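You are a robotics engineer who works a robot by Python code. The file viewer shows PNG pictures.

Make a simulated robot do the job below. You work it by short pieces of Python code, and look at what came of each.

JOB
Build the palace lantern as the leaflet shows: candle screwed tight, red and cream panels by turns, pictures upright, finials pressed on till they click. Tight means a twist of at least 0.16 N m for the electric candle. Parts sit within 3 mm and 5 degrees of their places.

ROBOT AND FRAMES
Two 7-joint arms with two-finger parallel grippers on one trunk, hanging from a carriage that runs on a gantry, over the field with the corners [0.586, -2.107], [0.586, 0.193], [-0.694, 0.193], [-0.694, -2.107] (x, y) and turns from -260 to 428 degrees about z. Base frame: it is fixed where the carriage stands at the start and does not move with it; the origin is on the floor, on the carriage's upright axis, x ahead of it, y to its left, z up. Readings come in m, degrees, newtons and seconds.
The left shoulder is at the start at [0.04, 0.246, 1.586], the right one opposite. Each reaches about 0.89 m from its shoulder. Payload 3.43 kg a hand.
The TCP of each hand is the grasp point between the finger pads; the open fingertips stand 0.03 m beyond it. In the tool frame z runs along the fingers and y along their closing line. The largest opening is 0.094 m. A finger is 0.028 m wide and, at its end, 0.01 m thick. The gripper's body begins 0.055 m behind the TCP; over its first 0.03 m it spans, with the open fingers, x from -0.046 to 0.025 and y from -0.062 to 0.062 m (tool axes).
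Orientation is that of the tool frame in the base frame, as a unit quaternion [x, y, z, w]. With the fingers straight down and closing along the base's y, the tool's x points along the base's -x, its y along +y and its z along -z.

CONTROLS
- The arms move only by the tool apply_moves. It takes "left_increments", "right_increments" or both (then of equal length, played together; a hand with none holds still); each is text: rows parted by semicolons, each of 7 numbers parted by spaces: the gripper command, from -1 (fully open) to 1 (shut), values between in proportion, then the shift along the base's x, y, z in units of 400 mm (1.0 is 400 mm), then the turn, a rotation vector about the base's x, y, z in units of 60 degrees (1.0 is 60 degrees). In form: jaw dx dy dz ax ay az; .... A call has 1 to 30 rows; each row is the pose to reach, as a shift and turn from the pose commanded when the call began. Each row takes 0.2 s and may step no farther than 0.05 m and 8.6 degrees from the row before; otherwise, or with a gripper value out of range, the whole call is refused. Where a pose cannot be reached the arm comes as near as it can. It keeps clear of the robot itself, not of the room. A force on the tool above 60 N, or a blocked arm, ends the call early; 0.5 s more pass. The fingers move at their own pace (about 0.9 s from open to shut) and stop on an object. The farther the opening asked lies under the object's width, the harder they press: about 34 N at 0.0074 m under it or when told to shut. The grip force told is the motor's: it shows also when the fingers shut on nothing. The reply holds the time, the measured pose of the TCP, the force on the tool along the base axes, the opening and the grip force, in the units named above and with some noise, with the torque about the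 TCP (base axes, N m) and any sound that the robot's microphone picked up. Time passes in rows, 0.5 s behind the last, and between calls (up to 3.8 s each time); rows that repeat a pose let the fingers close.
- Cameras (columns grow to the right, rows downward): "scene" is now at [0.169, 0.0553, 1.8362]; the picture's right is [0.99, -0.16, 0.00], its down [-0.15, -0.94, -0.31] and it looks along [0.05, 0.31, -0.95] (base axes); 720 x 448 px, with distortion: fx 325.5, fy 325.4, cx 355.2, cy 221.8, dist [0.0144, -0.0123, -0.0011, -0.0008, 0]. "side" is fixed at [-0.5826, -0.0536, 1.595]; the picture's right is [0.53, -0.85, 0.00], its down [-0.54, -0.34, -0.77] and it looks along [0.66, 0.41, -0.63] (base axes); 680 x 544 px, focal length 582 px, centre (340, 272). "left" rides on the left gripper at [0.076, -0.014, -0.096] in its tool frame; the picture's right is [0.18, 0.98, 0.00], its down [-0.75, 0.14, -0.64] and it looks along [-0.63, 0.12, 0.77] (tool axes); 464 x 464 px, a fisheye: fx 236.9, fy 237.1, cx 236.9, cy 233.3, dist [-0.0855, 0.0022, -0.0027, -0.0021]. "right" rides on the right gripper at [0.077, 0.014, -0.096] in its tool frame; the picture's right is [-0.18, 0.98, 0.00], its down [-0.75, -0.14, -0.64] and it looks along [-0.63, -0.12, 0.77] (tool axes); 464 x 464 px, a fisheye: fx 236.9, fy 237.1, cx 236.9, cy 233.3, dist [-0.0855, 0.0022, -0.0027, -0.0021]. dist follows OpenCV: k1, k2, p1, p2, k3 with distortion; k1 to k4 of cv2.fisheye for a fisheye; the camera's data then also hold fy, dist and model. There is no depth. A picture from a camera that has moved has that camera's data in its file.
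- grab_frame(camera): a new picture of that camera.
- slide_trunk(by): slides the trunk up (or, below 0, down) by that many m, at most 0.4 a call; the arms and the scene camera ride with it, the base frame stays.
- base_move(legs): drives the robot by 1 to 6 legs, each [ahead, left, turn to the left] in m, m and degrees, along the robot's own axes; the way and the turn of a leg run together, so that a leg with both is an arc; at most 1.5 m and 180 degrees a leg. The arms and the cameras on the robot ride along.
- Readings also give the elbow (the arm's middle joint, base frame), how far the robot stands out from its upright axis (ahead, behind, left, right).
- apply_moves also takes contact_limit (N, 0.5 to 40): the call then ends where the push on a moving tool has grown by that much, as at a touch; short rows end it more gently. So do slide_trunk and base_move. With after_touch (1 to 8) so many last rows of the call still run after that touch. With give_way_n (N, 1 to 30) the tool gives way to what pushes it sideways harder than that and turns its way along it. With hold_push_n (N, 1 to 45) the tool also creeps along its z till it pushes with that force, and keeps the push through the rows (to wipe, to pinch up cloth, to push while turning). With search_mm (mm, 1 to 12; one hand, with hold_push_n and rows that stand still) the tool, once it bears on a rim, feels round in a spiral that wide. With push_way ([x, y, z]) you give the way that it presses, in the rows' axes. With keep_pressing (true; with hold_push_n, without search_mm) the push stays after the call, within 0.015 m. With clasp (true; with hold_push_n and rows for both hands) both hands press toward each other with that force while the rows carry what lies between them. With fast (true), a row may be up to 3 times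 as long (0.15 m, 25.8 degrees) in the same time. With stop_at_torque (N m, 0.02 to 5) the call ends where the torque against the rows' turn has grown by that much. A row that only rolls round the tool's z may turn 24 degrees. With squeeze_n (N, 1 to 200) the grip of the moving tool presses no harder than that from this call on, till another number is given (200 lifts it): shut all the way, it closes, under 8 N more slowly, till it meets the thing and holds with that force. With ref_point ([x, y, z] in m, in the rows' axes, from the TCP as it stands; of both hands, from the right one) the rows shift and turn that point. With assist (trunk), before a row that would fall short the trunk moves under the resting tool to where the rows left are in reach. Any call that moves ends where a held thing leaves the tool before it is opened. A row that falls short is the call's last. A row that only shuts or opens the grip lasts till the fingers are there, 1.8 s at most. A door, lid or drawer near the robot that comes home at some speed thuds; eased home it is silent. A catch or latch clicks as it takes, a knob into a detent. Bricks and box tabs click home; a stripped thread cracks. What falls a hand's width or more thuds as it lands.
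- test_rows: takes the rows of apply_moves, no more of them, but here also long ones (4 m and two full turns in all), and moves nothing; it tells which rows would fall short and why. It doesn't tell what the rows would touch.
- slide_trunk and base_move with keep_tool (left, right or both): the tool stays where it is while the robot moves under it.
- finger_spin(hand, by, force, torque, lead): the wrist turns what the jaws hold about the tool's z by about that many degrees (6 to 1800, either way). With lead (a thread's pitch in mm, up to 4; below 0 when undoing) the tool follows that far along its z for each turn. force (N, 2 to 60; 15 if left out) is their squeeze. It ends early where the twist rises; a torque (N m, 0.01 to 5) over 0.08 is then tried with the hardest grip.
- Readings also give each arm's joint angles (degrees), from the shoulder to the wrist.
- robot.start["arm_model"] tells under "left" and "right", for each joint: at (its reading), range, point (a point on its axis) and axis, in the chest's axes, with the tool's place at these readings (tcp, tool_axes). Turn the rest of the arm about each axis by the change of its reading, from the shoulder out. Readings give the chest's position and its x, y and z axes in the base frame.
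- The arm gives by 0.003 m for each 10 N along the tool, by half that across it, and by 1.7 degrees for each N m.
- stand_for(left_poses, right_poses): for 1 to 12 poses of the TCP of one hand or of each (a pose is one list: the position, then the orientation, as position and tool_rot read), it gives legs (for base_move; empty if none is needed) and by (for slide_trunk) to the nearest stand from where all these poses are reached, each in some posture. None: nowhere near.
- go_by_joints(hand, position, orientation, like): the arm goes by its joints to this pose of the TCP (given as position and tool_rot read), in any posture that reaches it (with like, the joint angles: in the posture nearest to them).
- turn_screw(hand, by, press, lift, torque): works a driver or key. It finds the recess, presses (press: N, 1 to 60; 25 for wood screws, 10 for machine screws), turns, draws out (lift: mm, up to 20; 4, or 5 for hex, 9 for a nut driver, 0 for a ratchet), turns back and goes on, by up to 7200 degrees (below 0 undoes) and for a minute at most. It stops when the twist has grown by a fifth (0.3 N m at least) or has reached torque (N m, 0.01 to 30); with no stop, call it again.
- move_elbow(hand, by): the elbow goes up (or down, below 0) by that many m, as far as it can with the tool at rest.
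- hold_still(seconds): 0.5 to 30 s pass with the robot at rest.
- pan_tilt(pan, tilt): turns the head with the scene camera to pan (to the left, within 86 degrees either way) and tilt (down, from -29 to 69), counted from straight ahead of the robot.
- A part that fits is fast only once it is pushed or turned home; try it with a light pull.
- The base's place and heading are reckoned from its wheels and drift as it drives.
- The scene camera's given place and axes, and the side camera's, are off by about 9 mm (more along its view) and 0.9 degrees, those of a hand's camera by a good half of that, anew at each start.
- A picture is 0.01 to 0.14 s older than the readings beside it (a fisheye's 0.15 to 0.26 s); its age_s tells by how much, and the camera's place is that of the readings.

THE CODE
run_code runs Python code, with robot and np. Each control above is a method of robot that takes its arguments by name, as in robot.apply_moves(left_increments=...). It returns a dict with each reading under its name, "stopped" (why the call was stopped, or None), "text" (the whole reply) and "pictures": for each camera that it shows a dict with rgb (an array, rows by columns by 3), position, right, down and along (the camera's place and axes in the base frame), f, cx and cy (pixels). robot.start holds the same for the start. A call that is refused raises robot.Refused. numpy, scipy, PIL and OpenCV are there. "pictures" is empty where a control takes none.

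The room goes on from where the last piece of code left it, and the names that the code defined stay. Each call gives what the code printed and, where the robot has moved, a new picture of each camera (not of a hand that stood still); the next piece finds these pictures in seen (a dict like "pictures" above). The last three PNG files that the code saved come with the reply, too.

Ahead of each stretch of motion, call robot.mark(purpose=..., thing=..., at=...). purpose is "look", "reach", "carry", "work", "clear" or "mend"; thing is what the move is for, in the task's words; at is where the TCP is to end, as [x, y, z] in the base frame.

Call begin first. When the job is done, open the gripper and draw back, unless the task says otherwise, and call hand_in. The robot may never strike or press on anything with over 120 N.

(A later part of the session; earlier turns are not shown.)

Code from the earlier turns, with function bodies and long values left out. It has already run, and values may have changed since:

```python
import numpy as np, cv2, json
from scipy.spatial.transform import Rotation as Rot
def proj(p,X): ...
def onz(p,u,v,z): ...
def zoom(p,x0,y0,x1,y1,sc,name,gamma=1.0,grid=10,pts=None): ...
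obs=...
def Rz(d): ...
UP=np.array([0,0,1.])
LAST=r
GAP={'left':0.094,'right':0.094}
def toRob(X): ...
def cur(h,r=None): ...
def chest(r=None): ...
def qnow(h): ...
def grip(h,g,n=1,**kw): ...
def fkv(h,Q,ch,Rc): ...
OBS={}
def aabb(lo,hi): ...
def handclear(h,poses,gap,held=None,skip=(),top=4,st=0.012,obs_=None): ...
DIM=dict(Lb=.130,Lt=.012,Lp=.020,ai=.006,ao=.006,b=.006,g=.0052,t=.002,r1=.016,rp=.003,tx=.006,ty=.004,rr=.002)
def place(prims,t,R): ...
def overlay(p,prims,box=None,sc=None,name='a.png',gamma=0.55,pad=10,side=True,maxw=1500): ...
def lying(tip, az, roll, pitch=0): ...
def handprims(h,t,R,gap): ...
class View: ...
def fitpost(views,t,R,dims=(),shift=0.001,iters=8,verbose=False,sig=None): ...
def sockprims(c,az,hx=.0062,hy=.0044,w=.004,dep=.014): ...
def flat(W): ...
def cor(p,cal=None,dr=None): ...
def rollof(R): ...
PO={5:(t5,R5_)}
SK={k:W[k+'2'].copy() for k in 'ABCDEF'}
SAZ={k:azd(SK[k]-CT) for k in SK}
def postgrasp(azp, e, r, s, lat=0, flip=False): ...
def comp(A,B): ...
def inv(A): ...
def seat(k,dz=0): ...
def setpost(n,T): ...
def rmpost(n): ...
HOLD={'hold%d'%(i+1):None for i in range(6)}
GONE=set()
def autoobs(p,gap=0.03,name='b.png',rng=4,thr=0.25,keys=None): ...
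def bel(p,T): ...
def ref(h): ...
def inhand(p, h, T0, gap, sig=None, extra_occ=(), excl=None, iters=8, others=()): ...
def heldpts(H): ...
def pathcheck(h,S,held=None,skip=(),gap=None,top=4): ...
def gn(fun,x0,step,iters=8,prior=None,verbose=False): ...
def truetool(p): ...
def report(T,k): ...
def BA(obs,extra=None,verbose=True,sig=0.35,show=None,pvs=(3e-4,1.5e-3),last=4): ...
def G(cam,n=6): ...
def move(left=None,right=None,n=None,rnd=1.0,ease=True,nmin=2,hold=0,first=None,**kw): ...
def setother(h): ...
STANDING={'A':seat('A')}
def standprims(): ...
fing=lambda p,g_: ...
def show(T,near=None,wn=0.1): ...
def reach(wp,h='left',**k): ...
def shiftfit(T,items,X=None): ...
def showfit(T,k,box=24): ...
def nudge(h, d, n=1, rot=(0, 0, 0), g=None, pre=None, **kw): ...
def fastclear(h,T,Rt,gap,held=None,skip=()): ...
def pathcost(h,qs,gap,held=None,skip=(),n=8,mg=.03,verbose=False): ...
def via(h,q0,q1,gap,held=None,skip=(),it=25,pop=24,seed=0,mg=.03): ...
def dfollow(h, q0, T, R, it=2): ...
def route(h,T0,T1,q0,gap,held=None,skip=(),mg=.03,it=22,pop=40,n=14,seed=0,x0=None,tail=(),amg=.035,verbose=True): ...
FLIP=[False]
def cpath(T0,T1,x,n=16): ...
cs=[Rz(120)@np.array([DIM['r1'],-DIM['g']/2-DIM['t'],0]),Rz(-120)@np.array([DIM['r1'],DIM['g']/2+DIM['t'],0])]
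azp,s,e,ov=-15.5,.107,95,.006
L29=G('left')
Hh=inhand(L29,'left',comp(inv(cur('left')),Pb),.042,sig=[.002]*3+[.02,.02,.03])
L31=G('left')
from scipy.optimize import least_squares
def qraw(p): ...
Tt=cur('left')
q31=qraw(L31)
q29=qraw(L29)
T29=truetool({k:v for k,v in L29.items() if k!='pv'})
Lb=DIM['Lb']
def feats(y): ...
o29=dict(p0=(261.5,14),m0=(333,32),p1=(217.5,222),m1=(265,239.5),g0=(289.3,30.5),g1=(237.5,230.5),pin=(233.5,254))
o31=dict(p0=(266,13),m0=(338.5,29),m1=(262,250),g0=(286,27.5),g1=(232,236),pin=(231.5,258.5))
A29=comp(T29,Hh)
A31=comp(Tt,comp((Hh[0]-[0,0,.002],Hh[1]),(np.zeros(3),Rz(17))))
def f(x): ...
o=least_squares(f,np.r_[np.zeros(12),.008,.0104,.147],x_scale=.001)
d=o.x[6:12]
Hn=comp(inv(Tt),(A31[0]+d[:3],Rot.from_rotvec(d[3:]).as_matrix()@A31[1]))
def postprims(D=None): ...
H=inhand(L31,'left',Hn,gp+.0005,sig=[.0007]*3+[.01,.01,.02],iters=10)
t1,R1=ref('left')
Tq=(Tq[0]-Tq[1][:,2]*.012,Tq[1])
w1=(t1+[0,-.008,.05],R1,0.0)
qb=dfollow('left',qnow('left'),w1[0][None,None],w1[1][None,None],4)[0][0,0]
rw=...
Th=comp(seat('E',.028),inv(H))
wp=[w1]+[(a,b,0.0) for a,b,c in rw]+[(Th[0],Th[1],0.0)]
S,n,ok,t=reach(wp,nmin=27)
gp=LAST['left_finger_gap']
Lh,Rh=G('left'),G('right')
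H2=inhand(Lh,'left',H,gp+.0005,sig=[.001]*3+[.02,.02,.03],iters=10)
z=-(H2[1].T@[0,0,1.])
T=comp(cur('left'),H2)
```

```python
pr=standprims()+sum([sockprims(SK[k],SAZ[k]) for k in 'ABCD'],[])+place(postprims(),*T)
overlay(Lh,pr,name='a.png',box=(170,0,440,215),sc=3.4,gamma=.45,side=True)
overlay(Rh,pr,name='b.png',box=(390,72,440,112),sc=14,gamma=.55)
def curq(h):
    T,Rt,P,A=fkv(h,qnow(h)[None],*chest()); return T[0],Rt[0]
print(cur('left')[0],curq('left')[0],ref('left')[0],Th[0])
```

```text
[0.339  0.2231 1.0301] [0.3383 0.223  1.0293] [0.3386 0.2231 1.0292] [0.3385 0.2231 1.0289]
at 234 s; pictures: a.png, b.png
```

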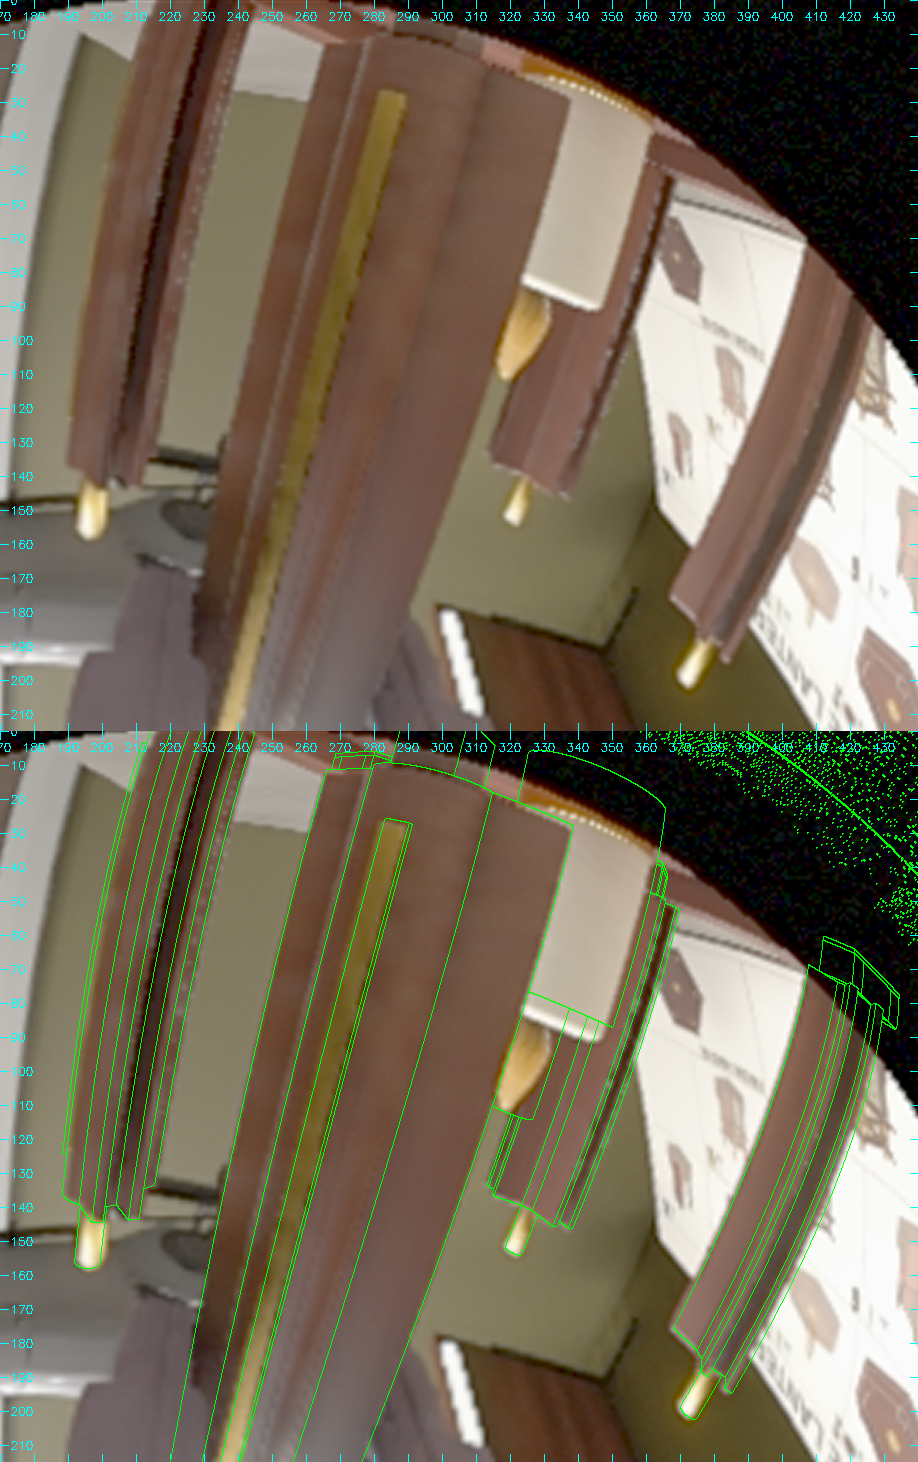

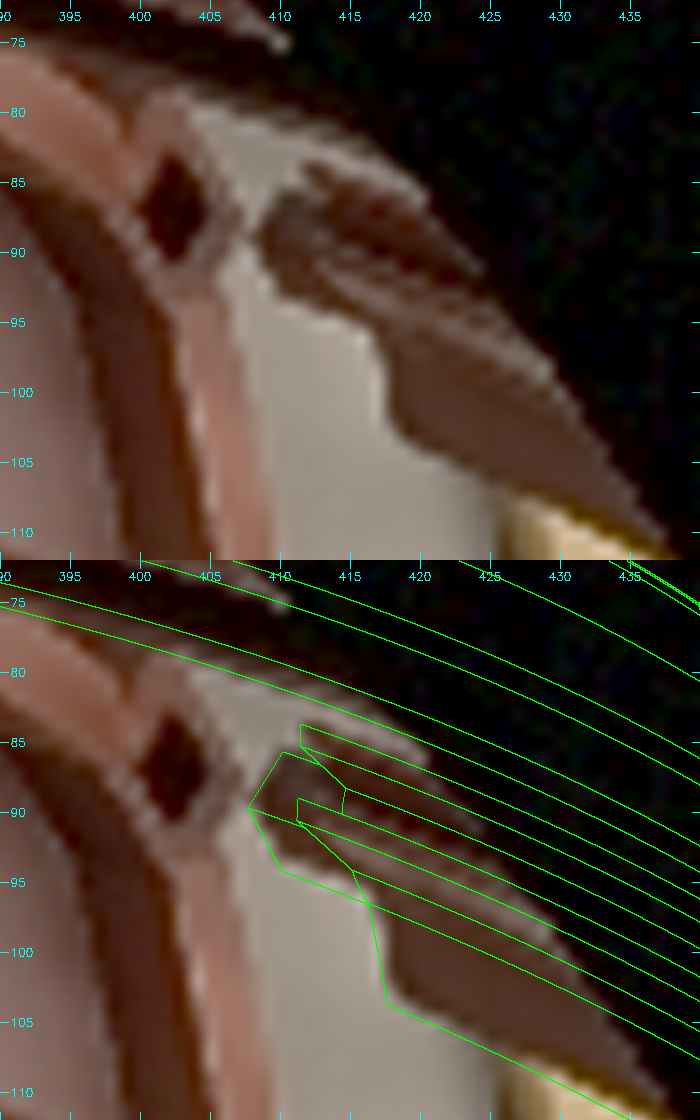

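```python
def rigidfit(p,groups,occ,sig=[.0012]*3+[.003]*3,ctr=None,iters=8,**kw):
    # one rigid shift of all groups that best explains picture p; returns the transform (model->apparent)
    Vs=[View(p,g,occ=occ+sum([o for o in groups if o is not g],[]),**kw) for g in groups]; c=cor(p)['position'] if ctr is None else ctr
    def tf(x): R=Rot.from_rotvec(x[3:]).as_matrix(); return (c+x[:3]-R@c,R)
    fun=lambda x:np.concatenate([v.res(place(g,*tf(x))) for v,g in zip(Vs,groups)])
    x,sd,cst,rms=gn(fun,np.zeros(6),[.0004]*3+[.002]*3,iters,(np.zeros(6),np.array(sig))); print('rigid',(x[:3]*1000).round(2),np.degrees(x[3:]).round(2),'sd',(sd[:3]*1000).round(2),'rms %.3f'%rms); return tf(x)
Tt=curq('left'); T0=comp(cur('left'),H); report(T0,'E'); report(comp(Tt,H),'E')
D_=rigidfit(Lh,[place(postprims(),*seat(k)) for k in 'ABD'],place(postprims(),*T0)+standprims()[-2:]+handprims('left',*cur('left'),gp),pad=3,grow=3)
T=comp(inv(D_),T0); report(T,'E')
T2=shiftfit(T,[(Rh,(proj(cor(Rh),T0[0])[0]*0))]) if False else T
pr=place(postprims(),*T); print(proj(cor(Rh),T[0]-T[1][:,2]*.013),proj(cor(Rh),comp(cur('left'),H2)[0]-comp(cur('left'),H2)[1][:,2]*.013))
```

```text
tenon tip - socket mm [-0.11  0.03 16.15] (rad,tan) [ 0.09 -0.08] rot [ 0.02  0.31 -0.01]
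tenon tip - socket mm [-0.67 -0.01 15.4 ] (rad,tan) [ 0.58 -0.33] rot [0.06 0.26 0.12]
rigid [1.89 1.17 1.27] [ 0.23 -0.01 -0.18] sd [0.16 0.27 0.37] rms 0.063
tenon tip - socket mm [-2.04 -1.   14.82] (rad,tan) [ 2.27 -0.17] rot [-0.21  0.32  0.17]
[[410.8515  88.7417]] [[410.1502  89.8586]]
at 234 s; pictures: none, as the robot has not moved
```

```python
def fuse(k,ests,pix):
    A=[];b=[]; X0=ests[0][0]
    for X,s in ests: A.append(np.diag(1/np.array(s,float))); b.append((X-X0)*1000/np.array(s,float))
    for p,uv,s in pix:
        q=cor(p); u0=proj(q,X0)[0]; A.append(np.stack([(proj(q,X0+e*.001)[0]-u0) for e in np.eye(3)],1)/s); b.append((np.array(uv)-u0)/s)
    A=np.concatenate(A); b=np.concatenate(b); x=np.linalg.lstsq(A,b,rcond=None)[0]; X=X0+x/1000; print('fused',((X-SK[k])*1000).round(2),'sd',np.sqrt(np.diag(np.linalg.inv(A.T@A))).round(2)); return X
tipof=lambda T:T[0]-T[1][:,2]*DIM['Lt']
X=fuse('E',[(tipof(T),[.9,.8,1.0]),(tipof(comp(curq('left'),H)),[1.4,1.4,1.0])],[(Rh,(410.35,89.35),.3)])
e=X-SK['E']
robot.mark(purpose='work',thing='post',at=[float(v) for v in toRob(comp(seat('E'),inv(H))[0])])
nudge('left',[0,0,-.022],7,pre=[-e[0],-e[1],-(e[2]-.006)],rot=(0,0,.6),contact_limit=6)
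Lh,Rh=G('left'),G('right'); overlay(Rh,place(postprims(),*seat('E')),name='b.png',box=(390,72,440,112),sc=14,gamma=.55)
```

```text
fused [-1.14 -0.34 14.65] sd [0.65 0.39 0.52]
t 237.0 stopped: stopped in row 9 (left hand): the force on the tool changed by as much as was asked; the commanded pose now lies on the row's line, as far along as the tool got
  left [0.3393, 0.2242, 1.0037] F [1.0, -0.4, 0.2] T [-0.03, -0.04, -0.01] gap 0.0274 grip 17.5 q [-13.3, 25.8, -25.0, 89.4, -36.7, 36.1, -0.3]
  left joints allow a turn about the tool's z of: [230.0, -190.0] | chest position: [0.2311, -0.0988, 1.4669]
  moved mm [  1.1   0.3 -26.4]
at 237 s; pictures: scene, left, side, b.png
```

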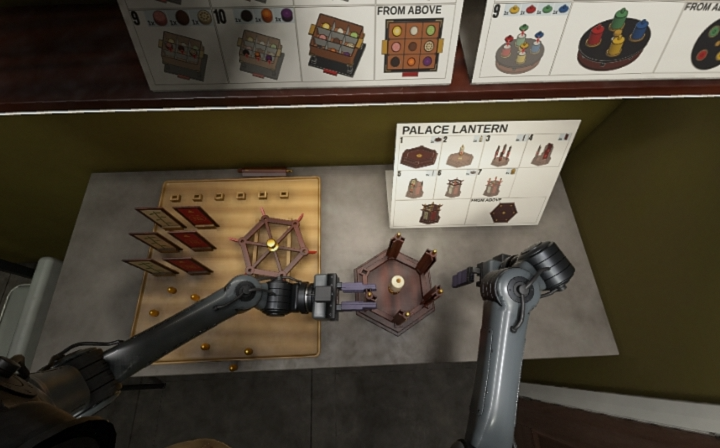

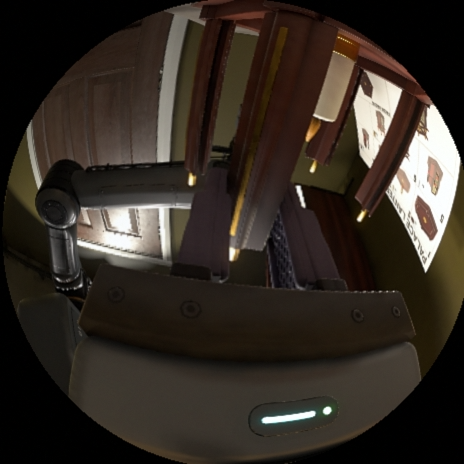

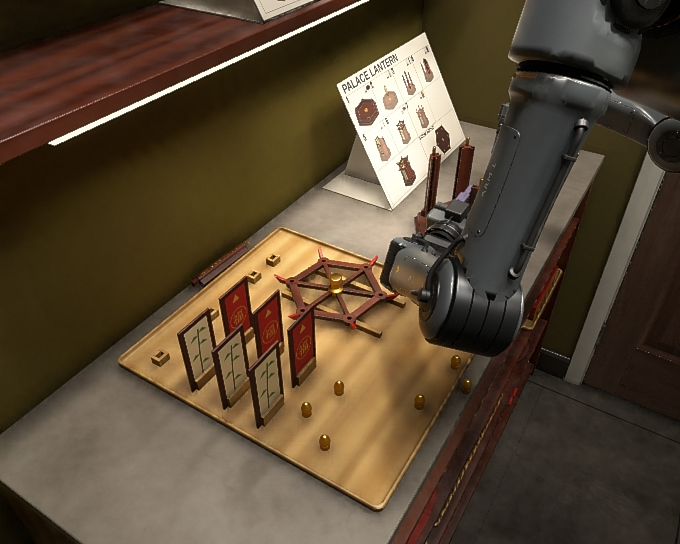

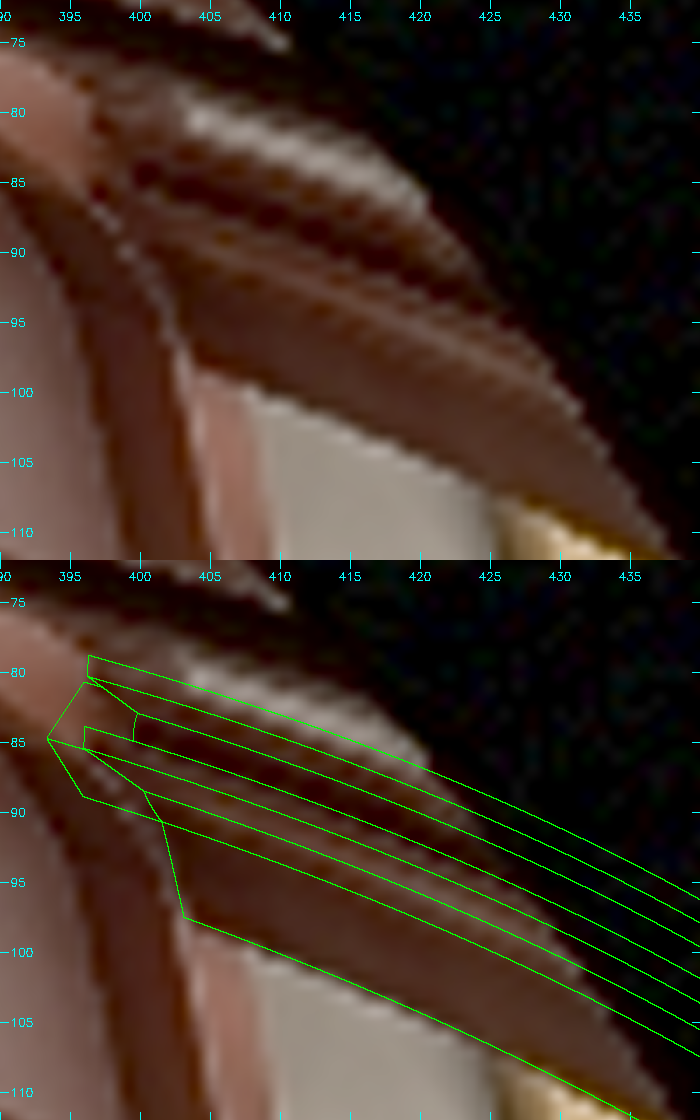

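```python
STANDING['E']=seat('E'); setpost('E',seat('E')); GONE.add('E2')
g1=postgrasp(28,90,-.003,.147); Tg=comp(PO[1],g1); Tp=(Tg[0]-Tg[1][:,2]*.045,Tg[1]); print(Tg[0],Tp[0],show(Tg),show(Tp))
print(handclear('left',[Tg],.014,top=6,st=.005))
t1,R1=cur('left'); GAP['left']=.042
w1=(t1-R1[:,2]*.04+UP*.012,R1,.042); qb=dfollow('left',qnow('left'),w1[0][None,None],w1[1][None,None],4)[0][0,0]
Tq=(Tp[0]-Tg[1][:,2]*.03,Tp[1])
for fl in(False,True):
    FLIP[0]=fl; rw,bx,Q=route('left',w1[:2],Tq,qb,.03,tail=[Tp,Tg],it=28); FLIP[0]=False
    wp=[w1]+[(a,b,g) for (a,b,c),g in zip(rw,np.linspace(.04,.016,8))]+[(Tp[0],Tp[1],0.016)]; S,n,ok,t=reach(wp+[(Tg[0],Tg[1],.016)]); print(n,ok,t); print(np.array([w[0] for w in rw]).round(3))
    if ok: break
```

```text
[0.1507 0.6145 0.8953] [0.1499 0.5934 0.9351] ([36, 39, -56, 59, -30, -38, 7], np.float64(25.0)) ([29, 43, -45, 73, -36, -46, 9], np.float64(25.0))
[(('tip', 'rimB'), (-0.0015, 0)), (('tip', 'pin1'), (0.0016, 0)), (('tip', 'tray'), (0.0021, 0)), (('tip', 'table'), (0.0029, 0)), (('tip', 'post1'), (0.003, 0)), (('body', 'wall'), (0.0075, 0))]
len 0.39 turn 100 dj 112 hand +0.000 env 0.048 body 0.171 lim 39 j2 34 pen 0.00 qend [ 29.  35. -41.  59. -27. -43.  -5.]
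17 True every row is in reach
[[0.274 0.287 1.009]
 [0.249 0.345 1.003]
 [0.226 0.398 0.996]
 [0.205 0.446 0.987]
 [0.187 0.489 0.978]
 [0.171 0.526 0.97 ]
 [0.159 0.556 0.964]
 [0.149 0.579 0.962]]
at 237 s; pictures: scene, side
```

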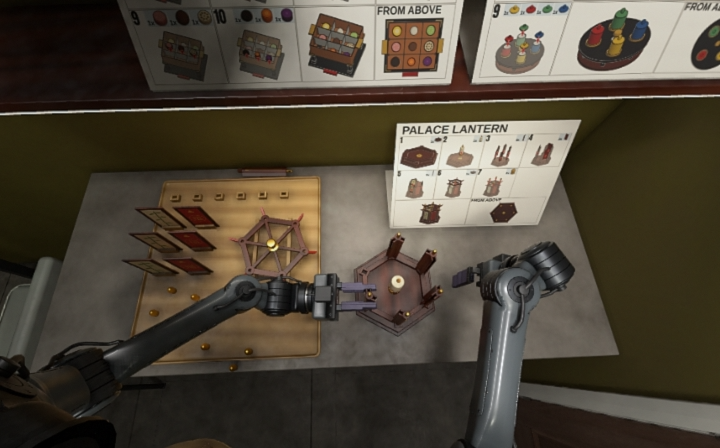

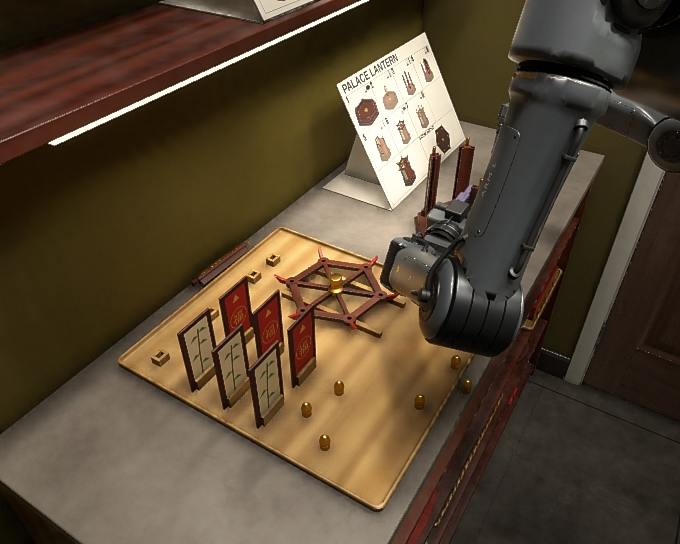

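```python
robot.mark(purpose='reach',thing='post',at=[float(v) for v in toRob(Tg[0])])
wp[0]=(t1-R1[:,2]*.05+UP*.012,R1,.042)
S,n,ok,t=reach(wp); pathcheck('left',S,gap=.042,top=4)
move(wp,first=.042)
L32=G('left'); Sd=G('side'); autoobs(L32,.016,keys=list(HOLD)+['cr%d'%i for i in range(1,7)])
overlay(L32,place(postprims(),*PO[1])+[('box',)+OBS['rimB']],name='a.png',box=(170,0,330,250))
```

```text
[(('tip', 'postE'), (0.0076, 0)), (('tip', 'pinE'), (0.0144, 0)), (('tip', 'wall'), (0.0167, 15)), (('cam', 'crtip0'), (0.0218, 2))]
t 241.1 stopped: None
  left [0.1483, 0.5955, 0.9345] F [-0.4, 0.3, 0.0] T [0.0, 0.0, -0.01] gap 0.0159 grip 0.2 q [25.3, 39.8, -37.1, 72.1, -34.5, -48.8, 1.0]
  left joints allow a turn about the tool's z of: [240.0, -250.0] | chest position: [0.2311, -0.0988, 1.467]
  err mm [-0.1  1.7 -0.6] deg [ 0.02  0.16 -0.34]
['hold1 0.07 (4.2 -0.1)', 'hold2 0.14 (4.5 1.3) X', 'cr4 0.03 (2.2 -1.0)']
at 241 s; pictures: scene, left, side, b.png, a.png
```

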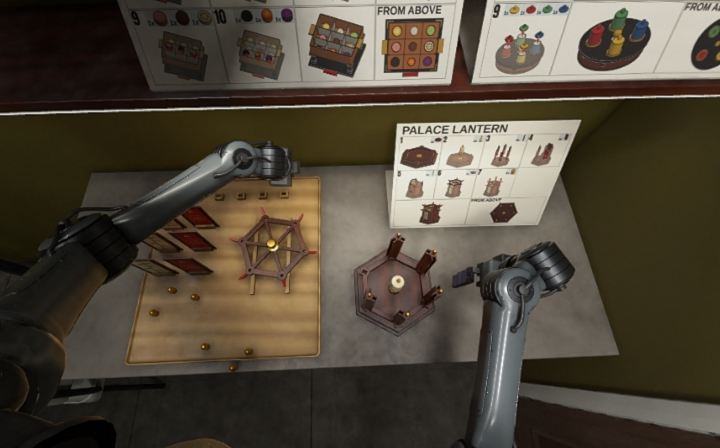

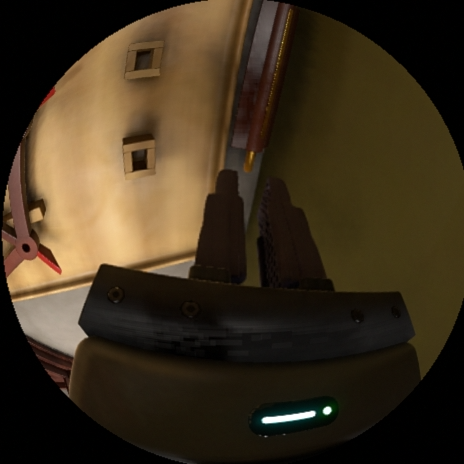

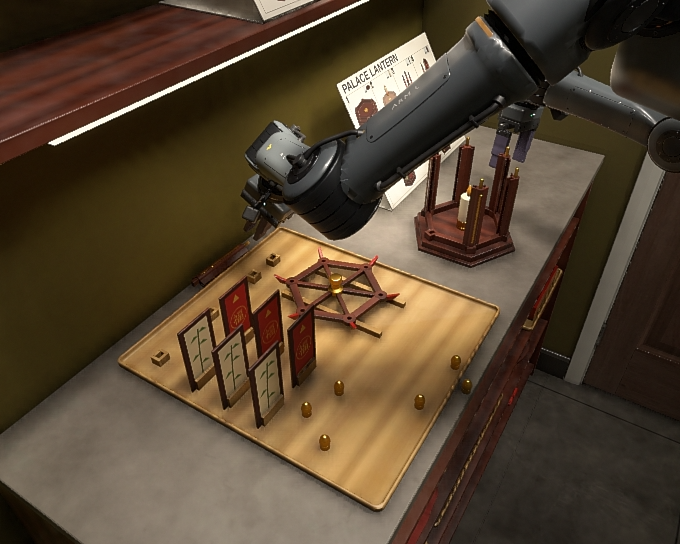

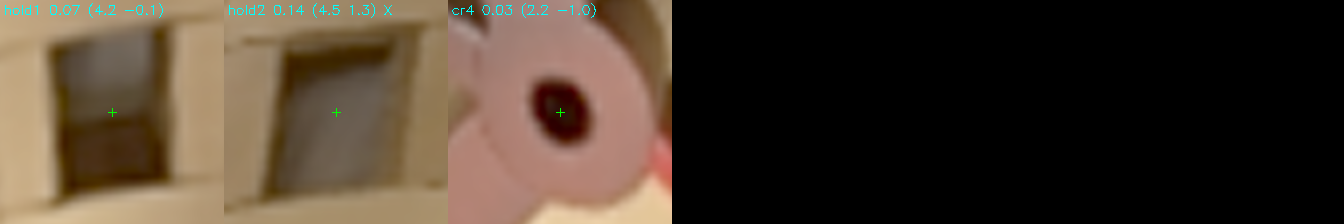

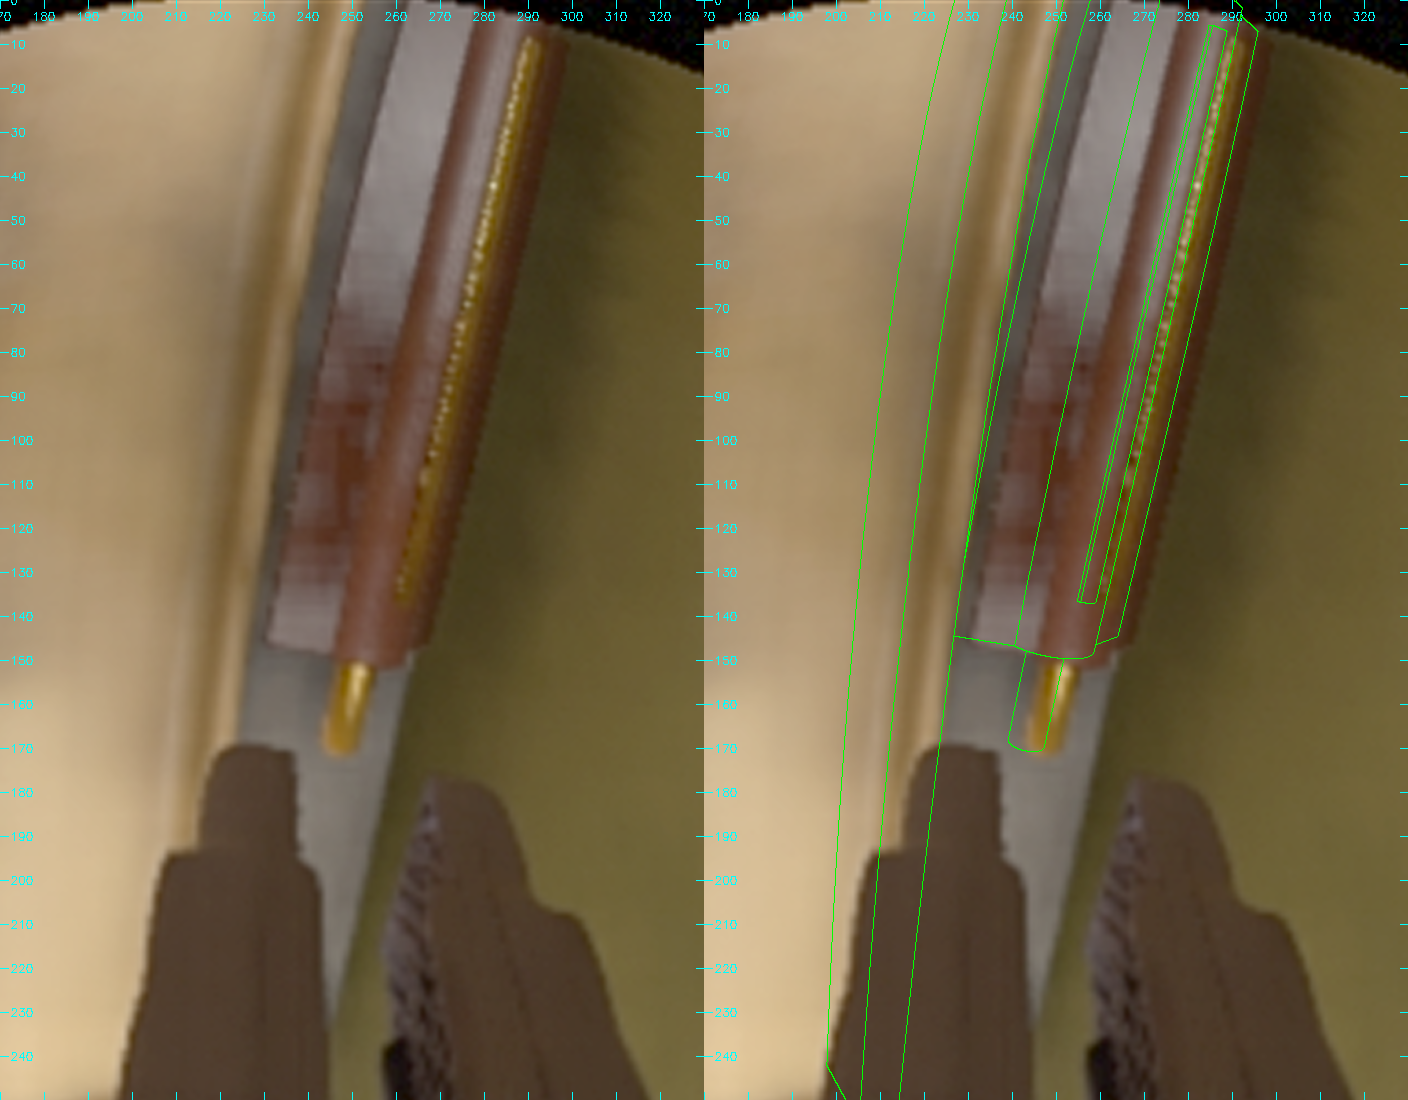

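```python
autoobs(L32,.016,keys=['hold1','hold2','cr4'],rng=6,name=None)
L32['pvs']=(1.2e-3,3e-3); W=BA(obs,flat,last=1)
tt,RR,_=fitpost([(L32,dict(occ=fing(L32,.016),pad=3,grow=3))],*PO[1],shift=0,sig=[.002,.002,.0005,.01,.005,.02])
PO[1]=(tt,RR); setpost(1,PO[1]); print(tt,tt+RR[:,2]*.149,rollof(RR))
q=cor(L32)
print('rim outer edge',[onz(q,u,v,.867).round(4) for u,v in((224,165),(228.5,130),(234,90),(241.5,45))])
print('rim inner foot',[onz(q,u,v,.862).round(4) for u,v in((211,165),(216,130),(221,90))])
print('table/wall',[onz(q,u,v,.858).round(4) for u,v in((263.5,152),(257.5,180),(251,210))])
overlay(L32,place(postprims(),*PO[1]),name='a.png',box=(200,100,300,220))
```

```text
['hold1 0.07 (4.2 -0.1)', 'hold2 0.13 (4.7 1.2)', 'cr4 0.03 (2.2 -1.0)']
left [-6.64  0.66  8.91] [-0.283 -0.025  0.275]
right [ -1.47   0.51 -12.13] [-0.024  0.25   0.144]
drift 3 [ 0.34 -0.8 ] -0.065
  L32 3 rms 0.11 [-1.09  0.39 -1.65] [ 0.06 -0.03 -0.11]
cost 469 rms 0.0507 dx [-5.72 -4.49 -1.13] [ 0.17 -0.06 -2.32] sd [0.47 0.36 0.34] [0.21 0.25 0.53] shifts []
[0.0034 0.6374 0.8659] [0.1523 0.6318 0.8657] -2.3220109334662205
rim outer edge [array([0.1501, 0.6113, 0.867 ]), array([0.1224, 0.6111, 0.867 ]), array([0.0924, 0.6107, 0.867 ]), array([0.0572, 0.6105, 0.867 ])]
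rim inner foot [array([0.1515, 0.6032, 0.862 ]), array([0.1237, 0.6041, 0.862 ]), array([0.0935, 0.6038, 0.862 ])]
table/wall [array([0.1454, 0.6513, 0.858 ]), array([0.1729, 0.6512, 0.858 ]), array([0.2061, 0.6511, 0.858 ])]
at 241 s; pictures: a.png
```

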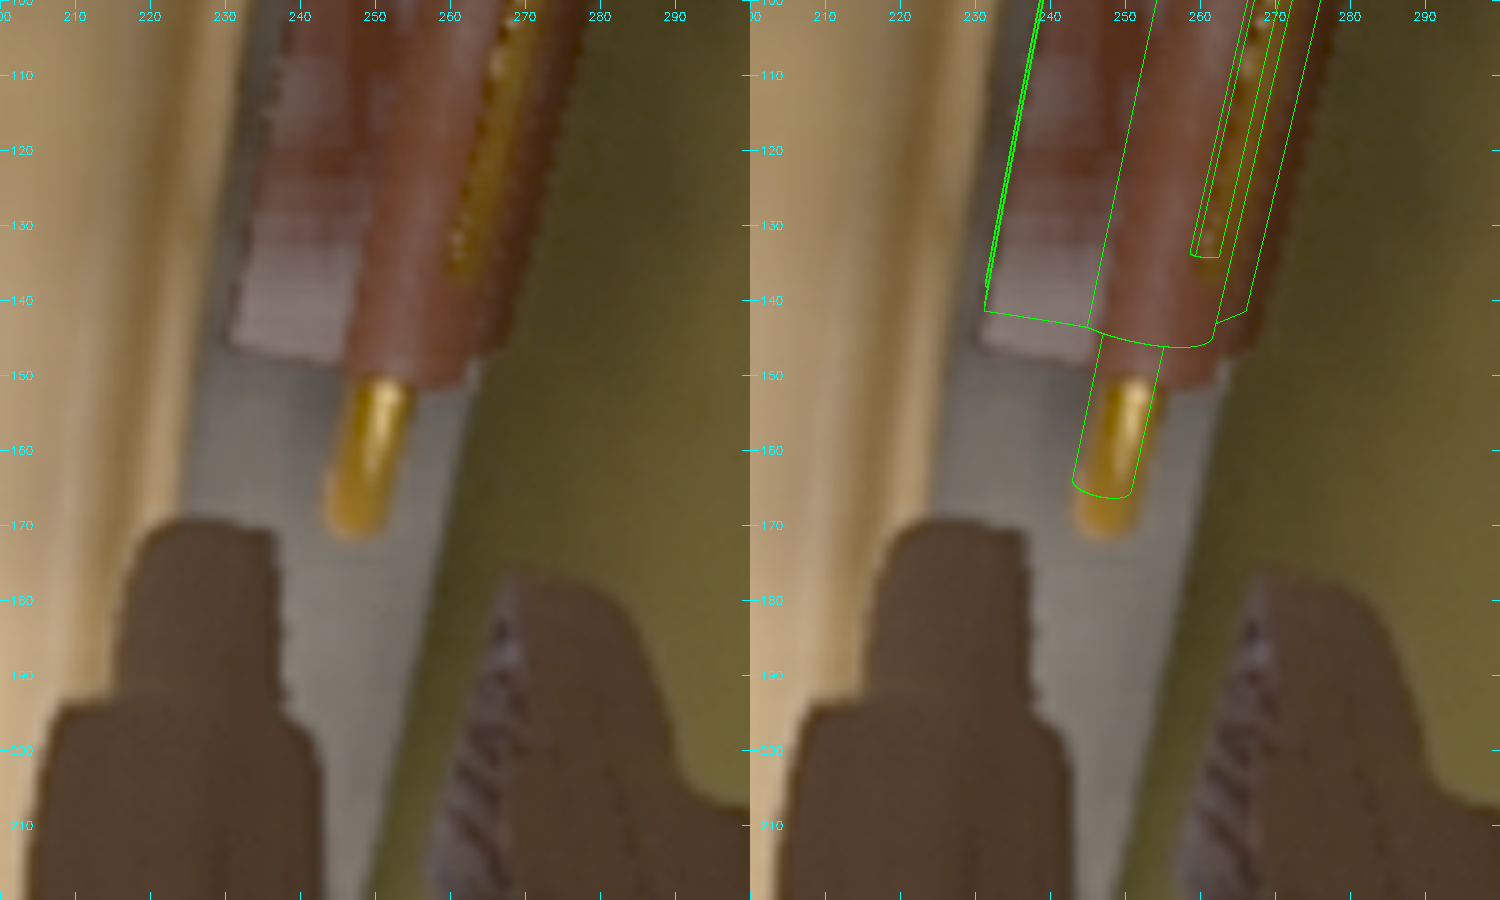

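```python
F=feats([.0085,.0099,.149]); o32=dict(p1=(230.5,146.7),m1=(267.7,146),g1=(261.2,137.7),g0=(291,8.5),pin=(247,169))
def T1x(x): return lying([x[0],x[1],x[2]],x[3],x[4])
def f(x):
    t,R=T1x(x); return np.r_[np.concatenate([proj(q,t+R@F[k])[0]-v for k,v in o32.items()])/.6,(x[2]-.8704)/.0007,x[4]/1.]
o=least_squares(f,[.153,.627,.8704,177.7,0],x_scale=[.001,.001,.001,.3,1]); print(o.x,o.fun.round(1))
PO[1]=T1x(o.x); setpost(1,PO[1]); overlay(L32,place(postprims(),*PO[1]),name='a.png',box=(200,100,300,220))
OBS['rimB']=aabb([-.222,.604,.85],[.24,.6113,.869]); OBS['wall']=aabb([-2,.6513,0],[2,1.2,3]); sub={k:OBS[k] for k in('rimB','wall','table','post1','hold0')}
res=[]
for azp in(16,19,22,25,28,31):
  for r in(-.002,-.003,-.004):
    for gap in(.011,.012,.014):
      for lat in(0,-.001,.001):
        g=postgrasp(azp,90,r,.1465,lat); T=comp(PO[1],g); hc=handclear('left',[T],gap,top=4,st=.004,obs_=sub); pinc=gap/2-abs(lat)-.0031
        res.append((round(min(min(v[0]-(.0015 if k[1]=='wall' else 0) for k,v in hc if k[1]!='post1'),pinc),4),azp,r,gap,lat,[(k,v[0]) for k,v in hc]))
for r in sorted(res,reverse=True)[:14]: print(r)
```

```text
[  0.1536   0.6292   0.8712 178.0164  -0.0991] [ 0.2 -2.1 -0.5 -0.7  0.1  1.3 -0.7  1.1  0.2  0.7  1.1 -0.1]
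(0.0016, 28, -0.002, 0.012, -0.001, [(('tip', 'rimB'), 0.0016), (('tip', 'post1'), 0.0025), (('body', 'wall'), 0.0043), (('tip', 'table'), 0.0044)])
(0.0016, 28, -0.004, 0.012, -0.001, [(('tip', 'rimB'), 0.0016), (('tip', 'post1'), 0.0025), (('tip', 'table'), 0.0026), (('body', 'wall'), 0.0033)])
(0.0015, 28, -0.003, 0.012, -0.001, [(('tip', 'rimB'), 0.0015), (('tip', 'post1'), 0.0025), (('tip', 'table'), 0.0035), (('body', 'wall'), 0.0038)])
(0.0014, 31, -0.002, 0.011, -0.001, [(('tip', 'rimB'), 0.0017), (('tip', 'post1'), 0.0025), (('tip', 'table'), 0.004), (('tip', 'wall'), 0.0064)])
(0.0014, 31, -0.003, 0.011, -0.001, [(('tip', 'rimB'), 0.0017), (('tip', 'post1'), 0.0025), (('tip', 'table'), 0.0032), (('tip', 'wall'), 0.0058)])
(0.0014, 31, -0.004, 0.011, -0.001, [(('tip', 'rimB'), 0.0017), (('tip', 'table'), 0.0023), (('tip', 'post1'), 0.0025), (('tip', 'wall'), 0.0053)])
(0.0014, 28, -0.002, 0.011, -0.001, [(('tip', 'rimB'), 0.0021), (('tip', 'post1'), 0.0025), (('body', 'wall'), 0.0043), (('tip', 'table'), 0.0046)])
(0.0014, 28, -0.003, 0.011, -0.001, [(('tip', 'rimB'), 0.002), (('tip', 'post1'), 0.0025), (('tip', 'table'), 0.0038), (('body', 'wall'), 0.0038)])
(0.0014, 28, -0.004, 0.011, -0.001, [(('tip', 'rimB'), 0.0021), (('tip', 'post1'), 0.0025), (('tip', 'table'), 0.0029), (('body', 'wall'), 0.0033)])
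(0.0013, 31, -0.002, 0.012, -0.001, [(('tip', 'rimB'), 0.0013), (('tip', 'post1'), 0.0025), (('tip', 'table'), 0.0038), (('tip', 'wall'), 0.0059)])
(0.0013, 31, -0.003, 0.012, -0.001, [(('tip', 'rimB'), 0.0013), (('tip', 'post1'), 0.0025), (('tip', 'table'), 0.0029), (('tip', 'wall'), 0.0054)])
(0.0012, 31, -0.004, 0.012, -0.001, [(('tip', 'rimB'), 0.0012), (('tip', 'table'), 0.0021), (('tip', 'post1'), 0.0025), (('tip', 'wall'), 0.0049)])
(0.0012, 28, -0.004, 0.011, 0, [(('tip', 'rimB'), 0.0012), (('tip', 'table'), 0.0024), (('tip', 'post1'), 0.0025), (('body', 'wall'), 0.0042)])
(0.0011, 28, -0.002, 0.011, 0, [(('tip', 'rimB'), 0.0011), (('tip', 'post1'), 0.0025), (('tip', 'table'), 0.0042), (('body', 'wall'), 0.0051)])
at 241 s; pictures: a.png
```

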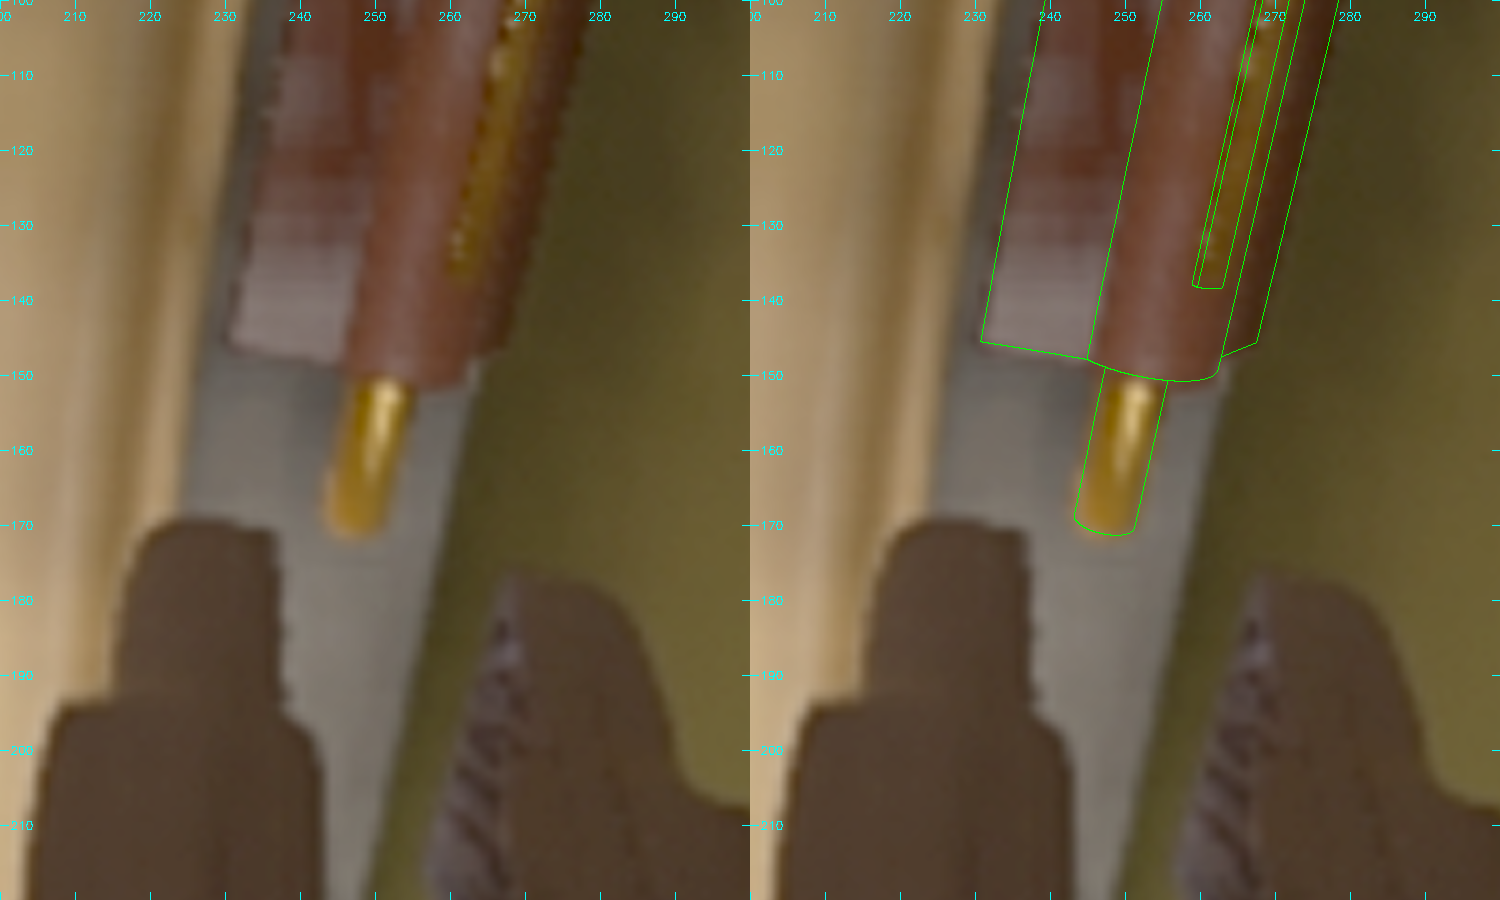

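```python
g1=postgrasp(29,90,-.004,.1465,-.0007); Pb=bel(L32,PO[1]); Tg=comp(Pb,g1)
print(cur('left')[0],curq('left')[0],ref('left')[0],truetool(L32)[0])
# take the reading's noise out: place relative to the true tool pose
Ttrue=truetool(L32); Tcmd=comp(comp(ref('left'),inv(Ttrue)),comp(PO[1],g1)); print(Tg[0],Tcmd[0])
Tg=(Tcmd[0],Tg[1])
robot.mark(purpose='reach',thing='post',at=[float(v) for v in toRob(Tg[0])])
move([(Tg[0]-Tg[1][:,2]*.012,Tg[1],.012)],n=5)
L33=G('left'); autoobs(L33,.012,keys=['hold1','hold2','cr4'],rng=6,name=None); L33['pvs']=(1.2e-3,3e-3); W=BA(obs,flat,last=1)
Hh=comp(inv(truetool(L33)),PO[1]); print('pin middle in tool',((Hh[0]+Hh[1][:,2]*.1465)*1000).round(1))
overlay(L33,place(postprims(),*PO[1])+handprims('left',*truetool(L33),LAST['left_finger_gap'])[:4],name='a.png',box=(200,110,300,230))
```

```text
[0.1494 0.5948 0.9345] [0.1503 0.5944 0.934 ] [0.1494 0.5945 0.9346] [0.1487 0.593  0.9352]
[0.1514 0.6192 0.8937] [0.1514 0.6189 0.8938]
t 242.2 stopped: None
  left [0.1502, 0.614, 0.9047] F [0.2, 0.3, 0.3] T [0.0, -0.03, -0.02] gap 0.0117 grip 0.0 q [28.3, 36.6, -41.2, 62.5, -27.3, -44.1, -4.2]
  left joints allow a turn about the tool's z of: [240.0, -360.0] | chest position: [0.2311, -0.0987, 1.467]
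  err mm [0.1 0.2 0.4] deg [0.07 0.13 0.14]
['hold1 0.12 (6.5 -3.2) X']
left [-6.64  0.66  8.91] [-0.283 -0.025  0.275]
right [ -1.47   0.51 -12.13] [-0.024  0.25   0.144]
drift 3 [ 0.34 -0.8 ] -0.065
  L32 3 rms 0.11 [-1.09  0.39 -1.65] [ 0.06 -0.03 -0.11]
pin middle in tool [ 0.7 -2.3 37. ]
at 242 s; pictures: scene, left, side, a.png
```

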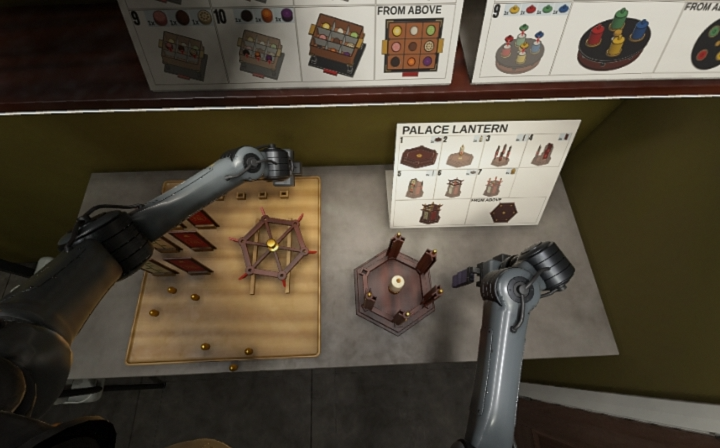

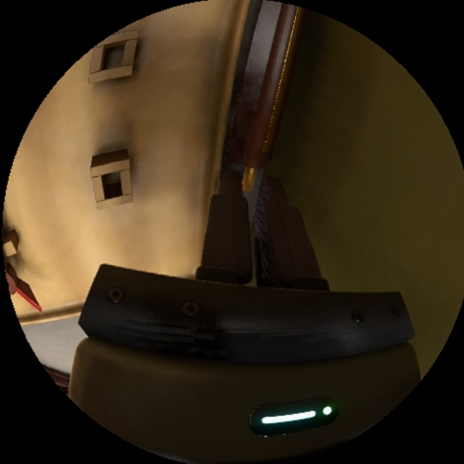

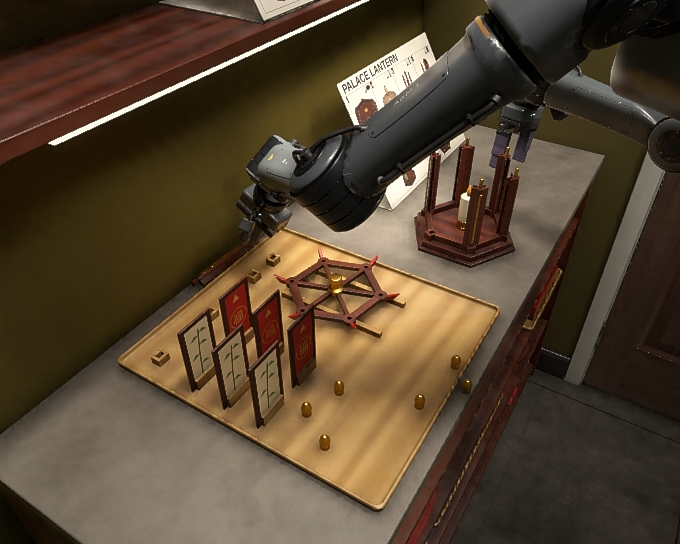

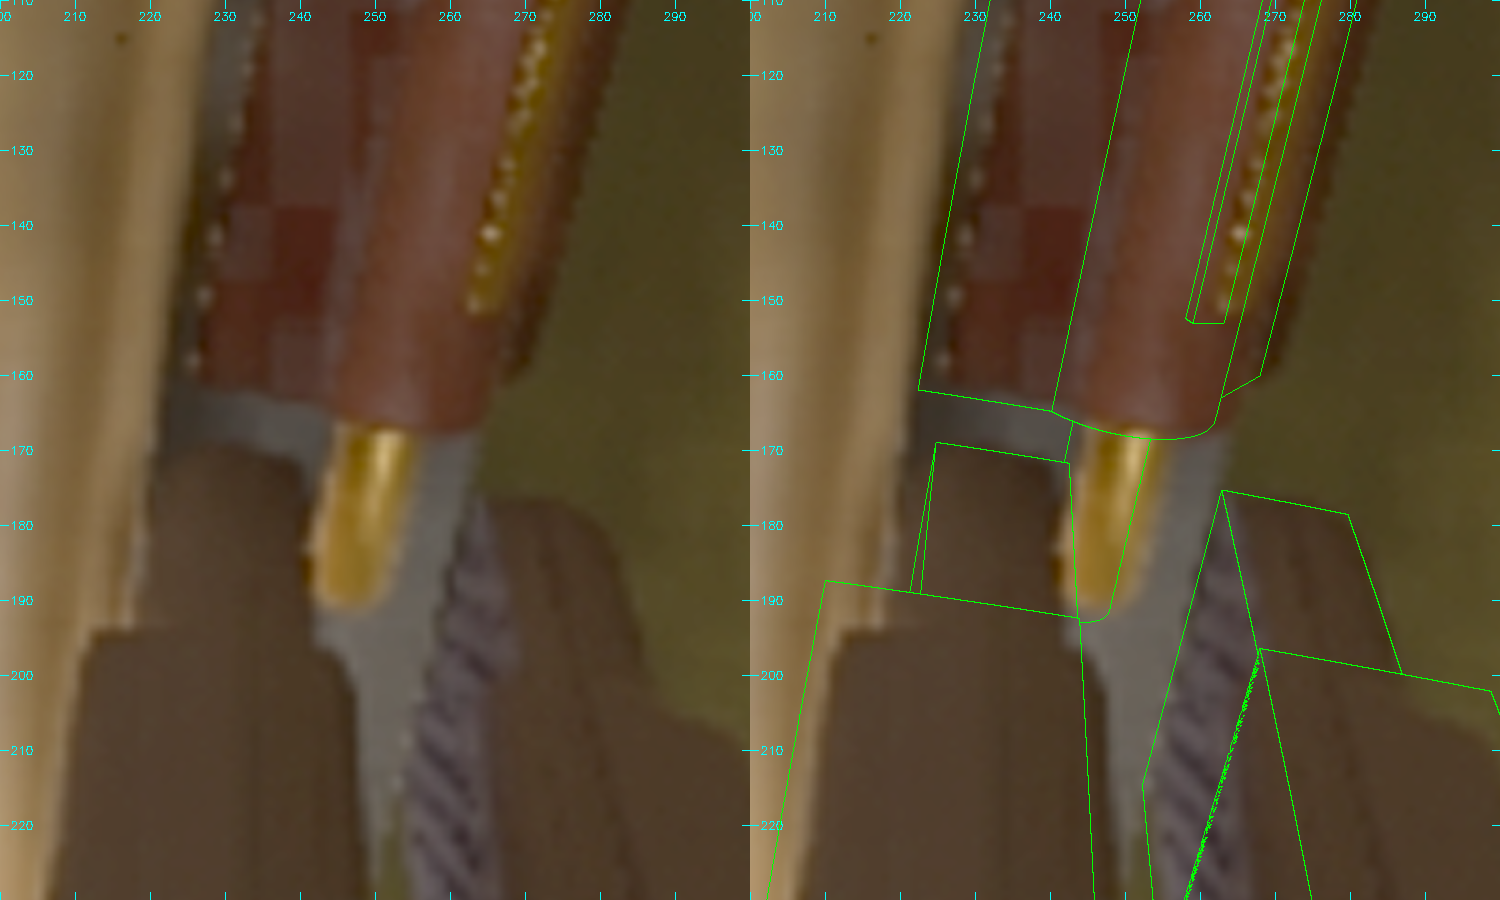

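```python
R1=ref('left')[1]
r=nudge('left',R1@np.array([.0015,0,.0115]),4,contact_limit=4)
L34=G('left'); zoom(L34,200,110,300,230,7,'a.png',.5)
if not r['stopped']:
    grip('left',0.0,n=2,squeeze_n=45); gp=LAST['left_finger_gap']
    L35=G('left'); H0=(inv(g1)[0]*[1,0,1],inv(g1)[1])
    H=inhand(L35,'left',H0,gp+.0005,sig=[.001]*3+[.01,.01,.03],iters=10); z=-(H[1].T@[0,0,1.]); print(H[0],H0[0],'azp',np.degrees(np.arctan2(z[1],z[0])),H[1][:,2],((H[0]+H[1][:,2]*.14)*1000).round(1))
    overlay(L35,place(postprims(),*comp(cur('left'),H)),name='b.png',box=(200,0,330,230))
```

```text
t 243.4 stopped: None
  left [0.1485, 0.6181, 0.895] F [-0.3, -0.6, -0.1] T [-0.02, 0.03, -0.03] gap 0.0117 grip 0.1 q [29.4, 35.3, -42.2, 58.7, -25.7, -42.1, -5.8]
  left joints allow a turn about the tool's z of: [240.0, -360.0] | chest position: [0.2311, -0.0988, 1.467]
  moved mm [-1.7  4.1 -9.7]
t 244.4 stopped: None
  left [0.1492, 0.6182, 0.8946] F [0.6, -0.8, 0.0] T [-0.01, -0.07, 0.02] gap 0.0054 grip 33.9 q [29.1, 35.4, -41.9, 59.0, -25.7, -42.1, -5.4]
  left joints allow a turn about the tool's z of: [240.0, -360.0] | chest position: [0.2311, -0.0988, 1.467]
cost 557 rms 0.0434 dx [-3.16 -1.68 -2.75] [ 0.33 -0.73 -3.01] sd [0.27 0.23 0.44] [0.26 0.32 0.52] shifts []
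[0.1492 0.     0.0287] [ 0.1465 -0.      0.026 ] azp 32.00743057137297 [-0.9999 -0.0015  0.0138] [ 9.3 -0.2 30.6]
at 244 s; pictures: scene, left, side, a.png, b.png
```

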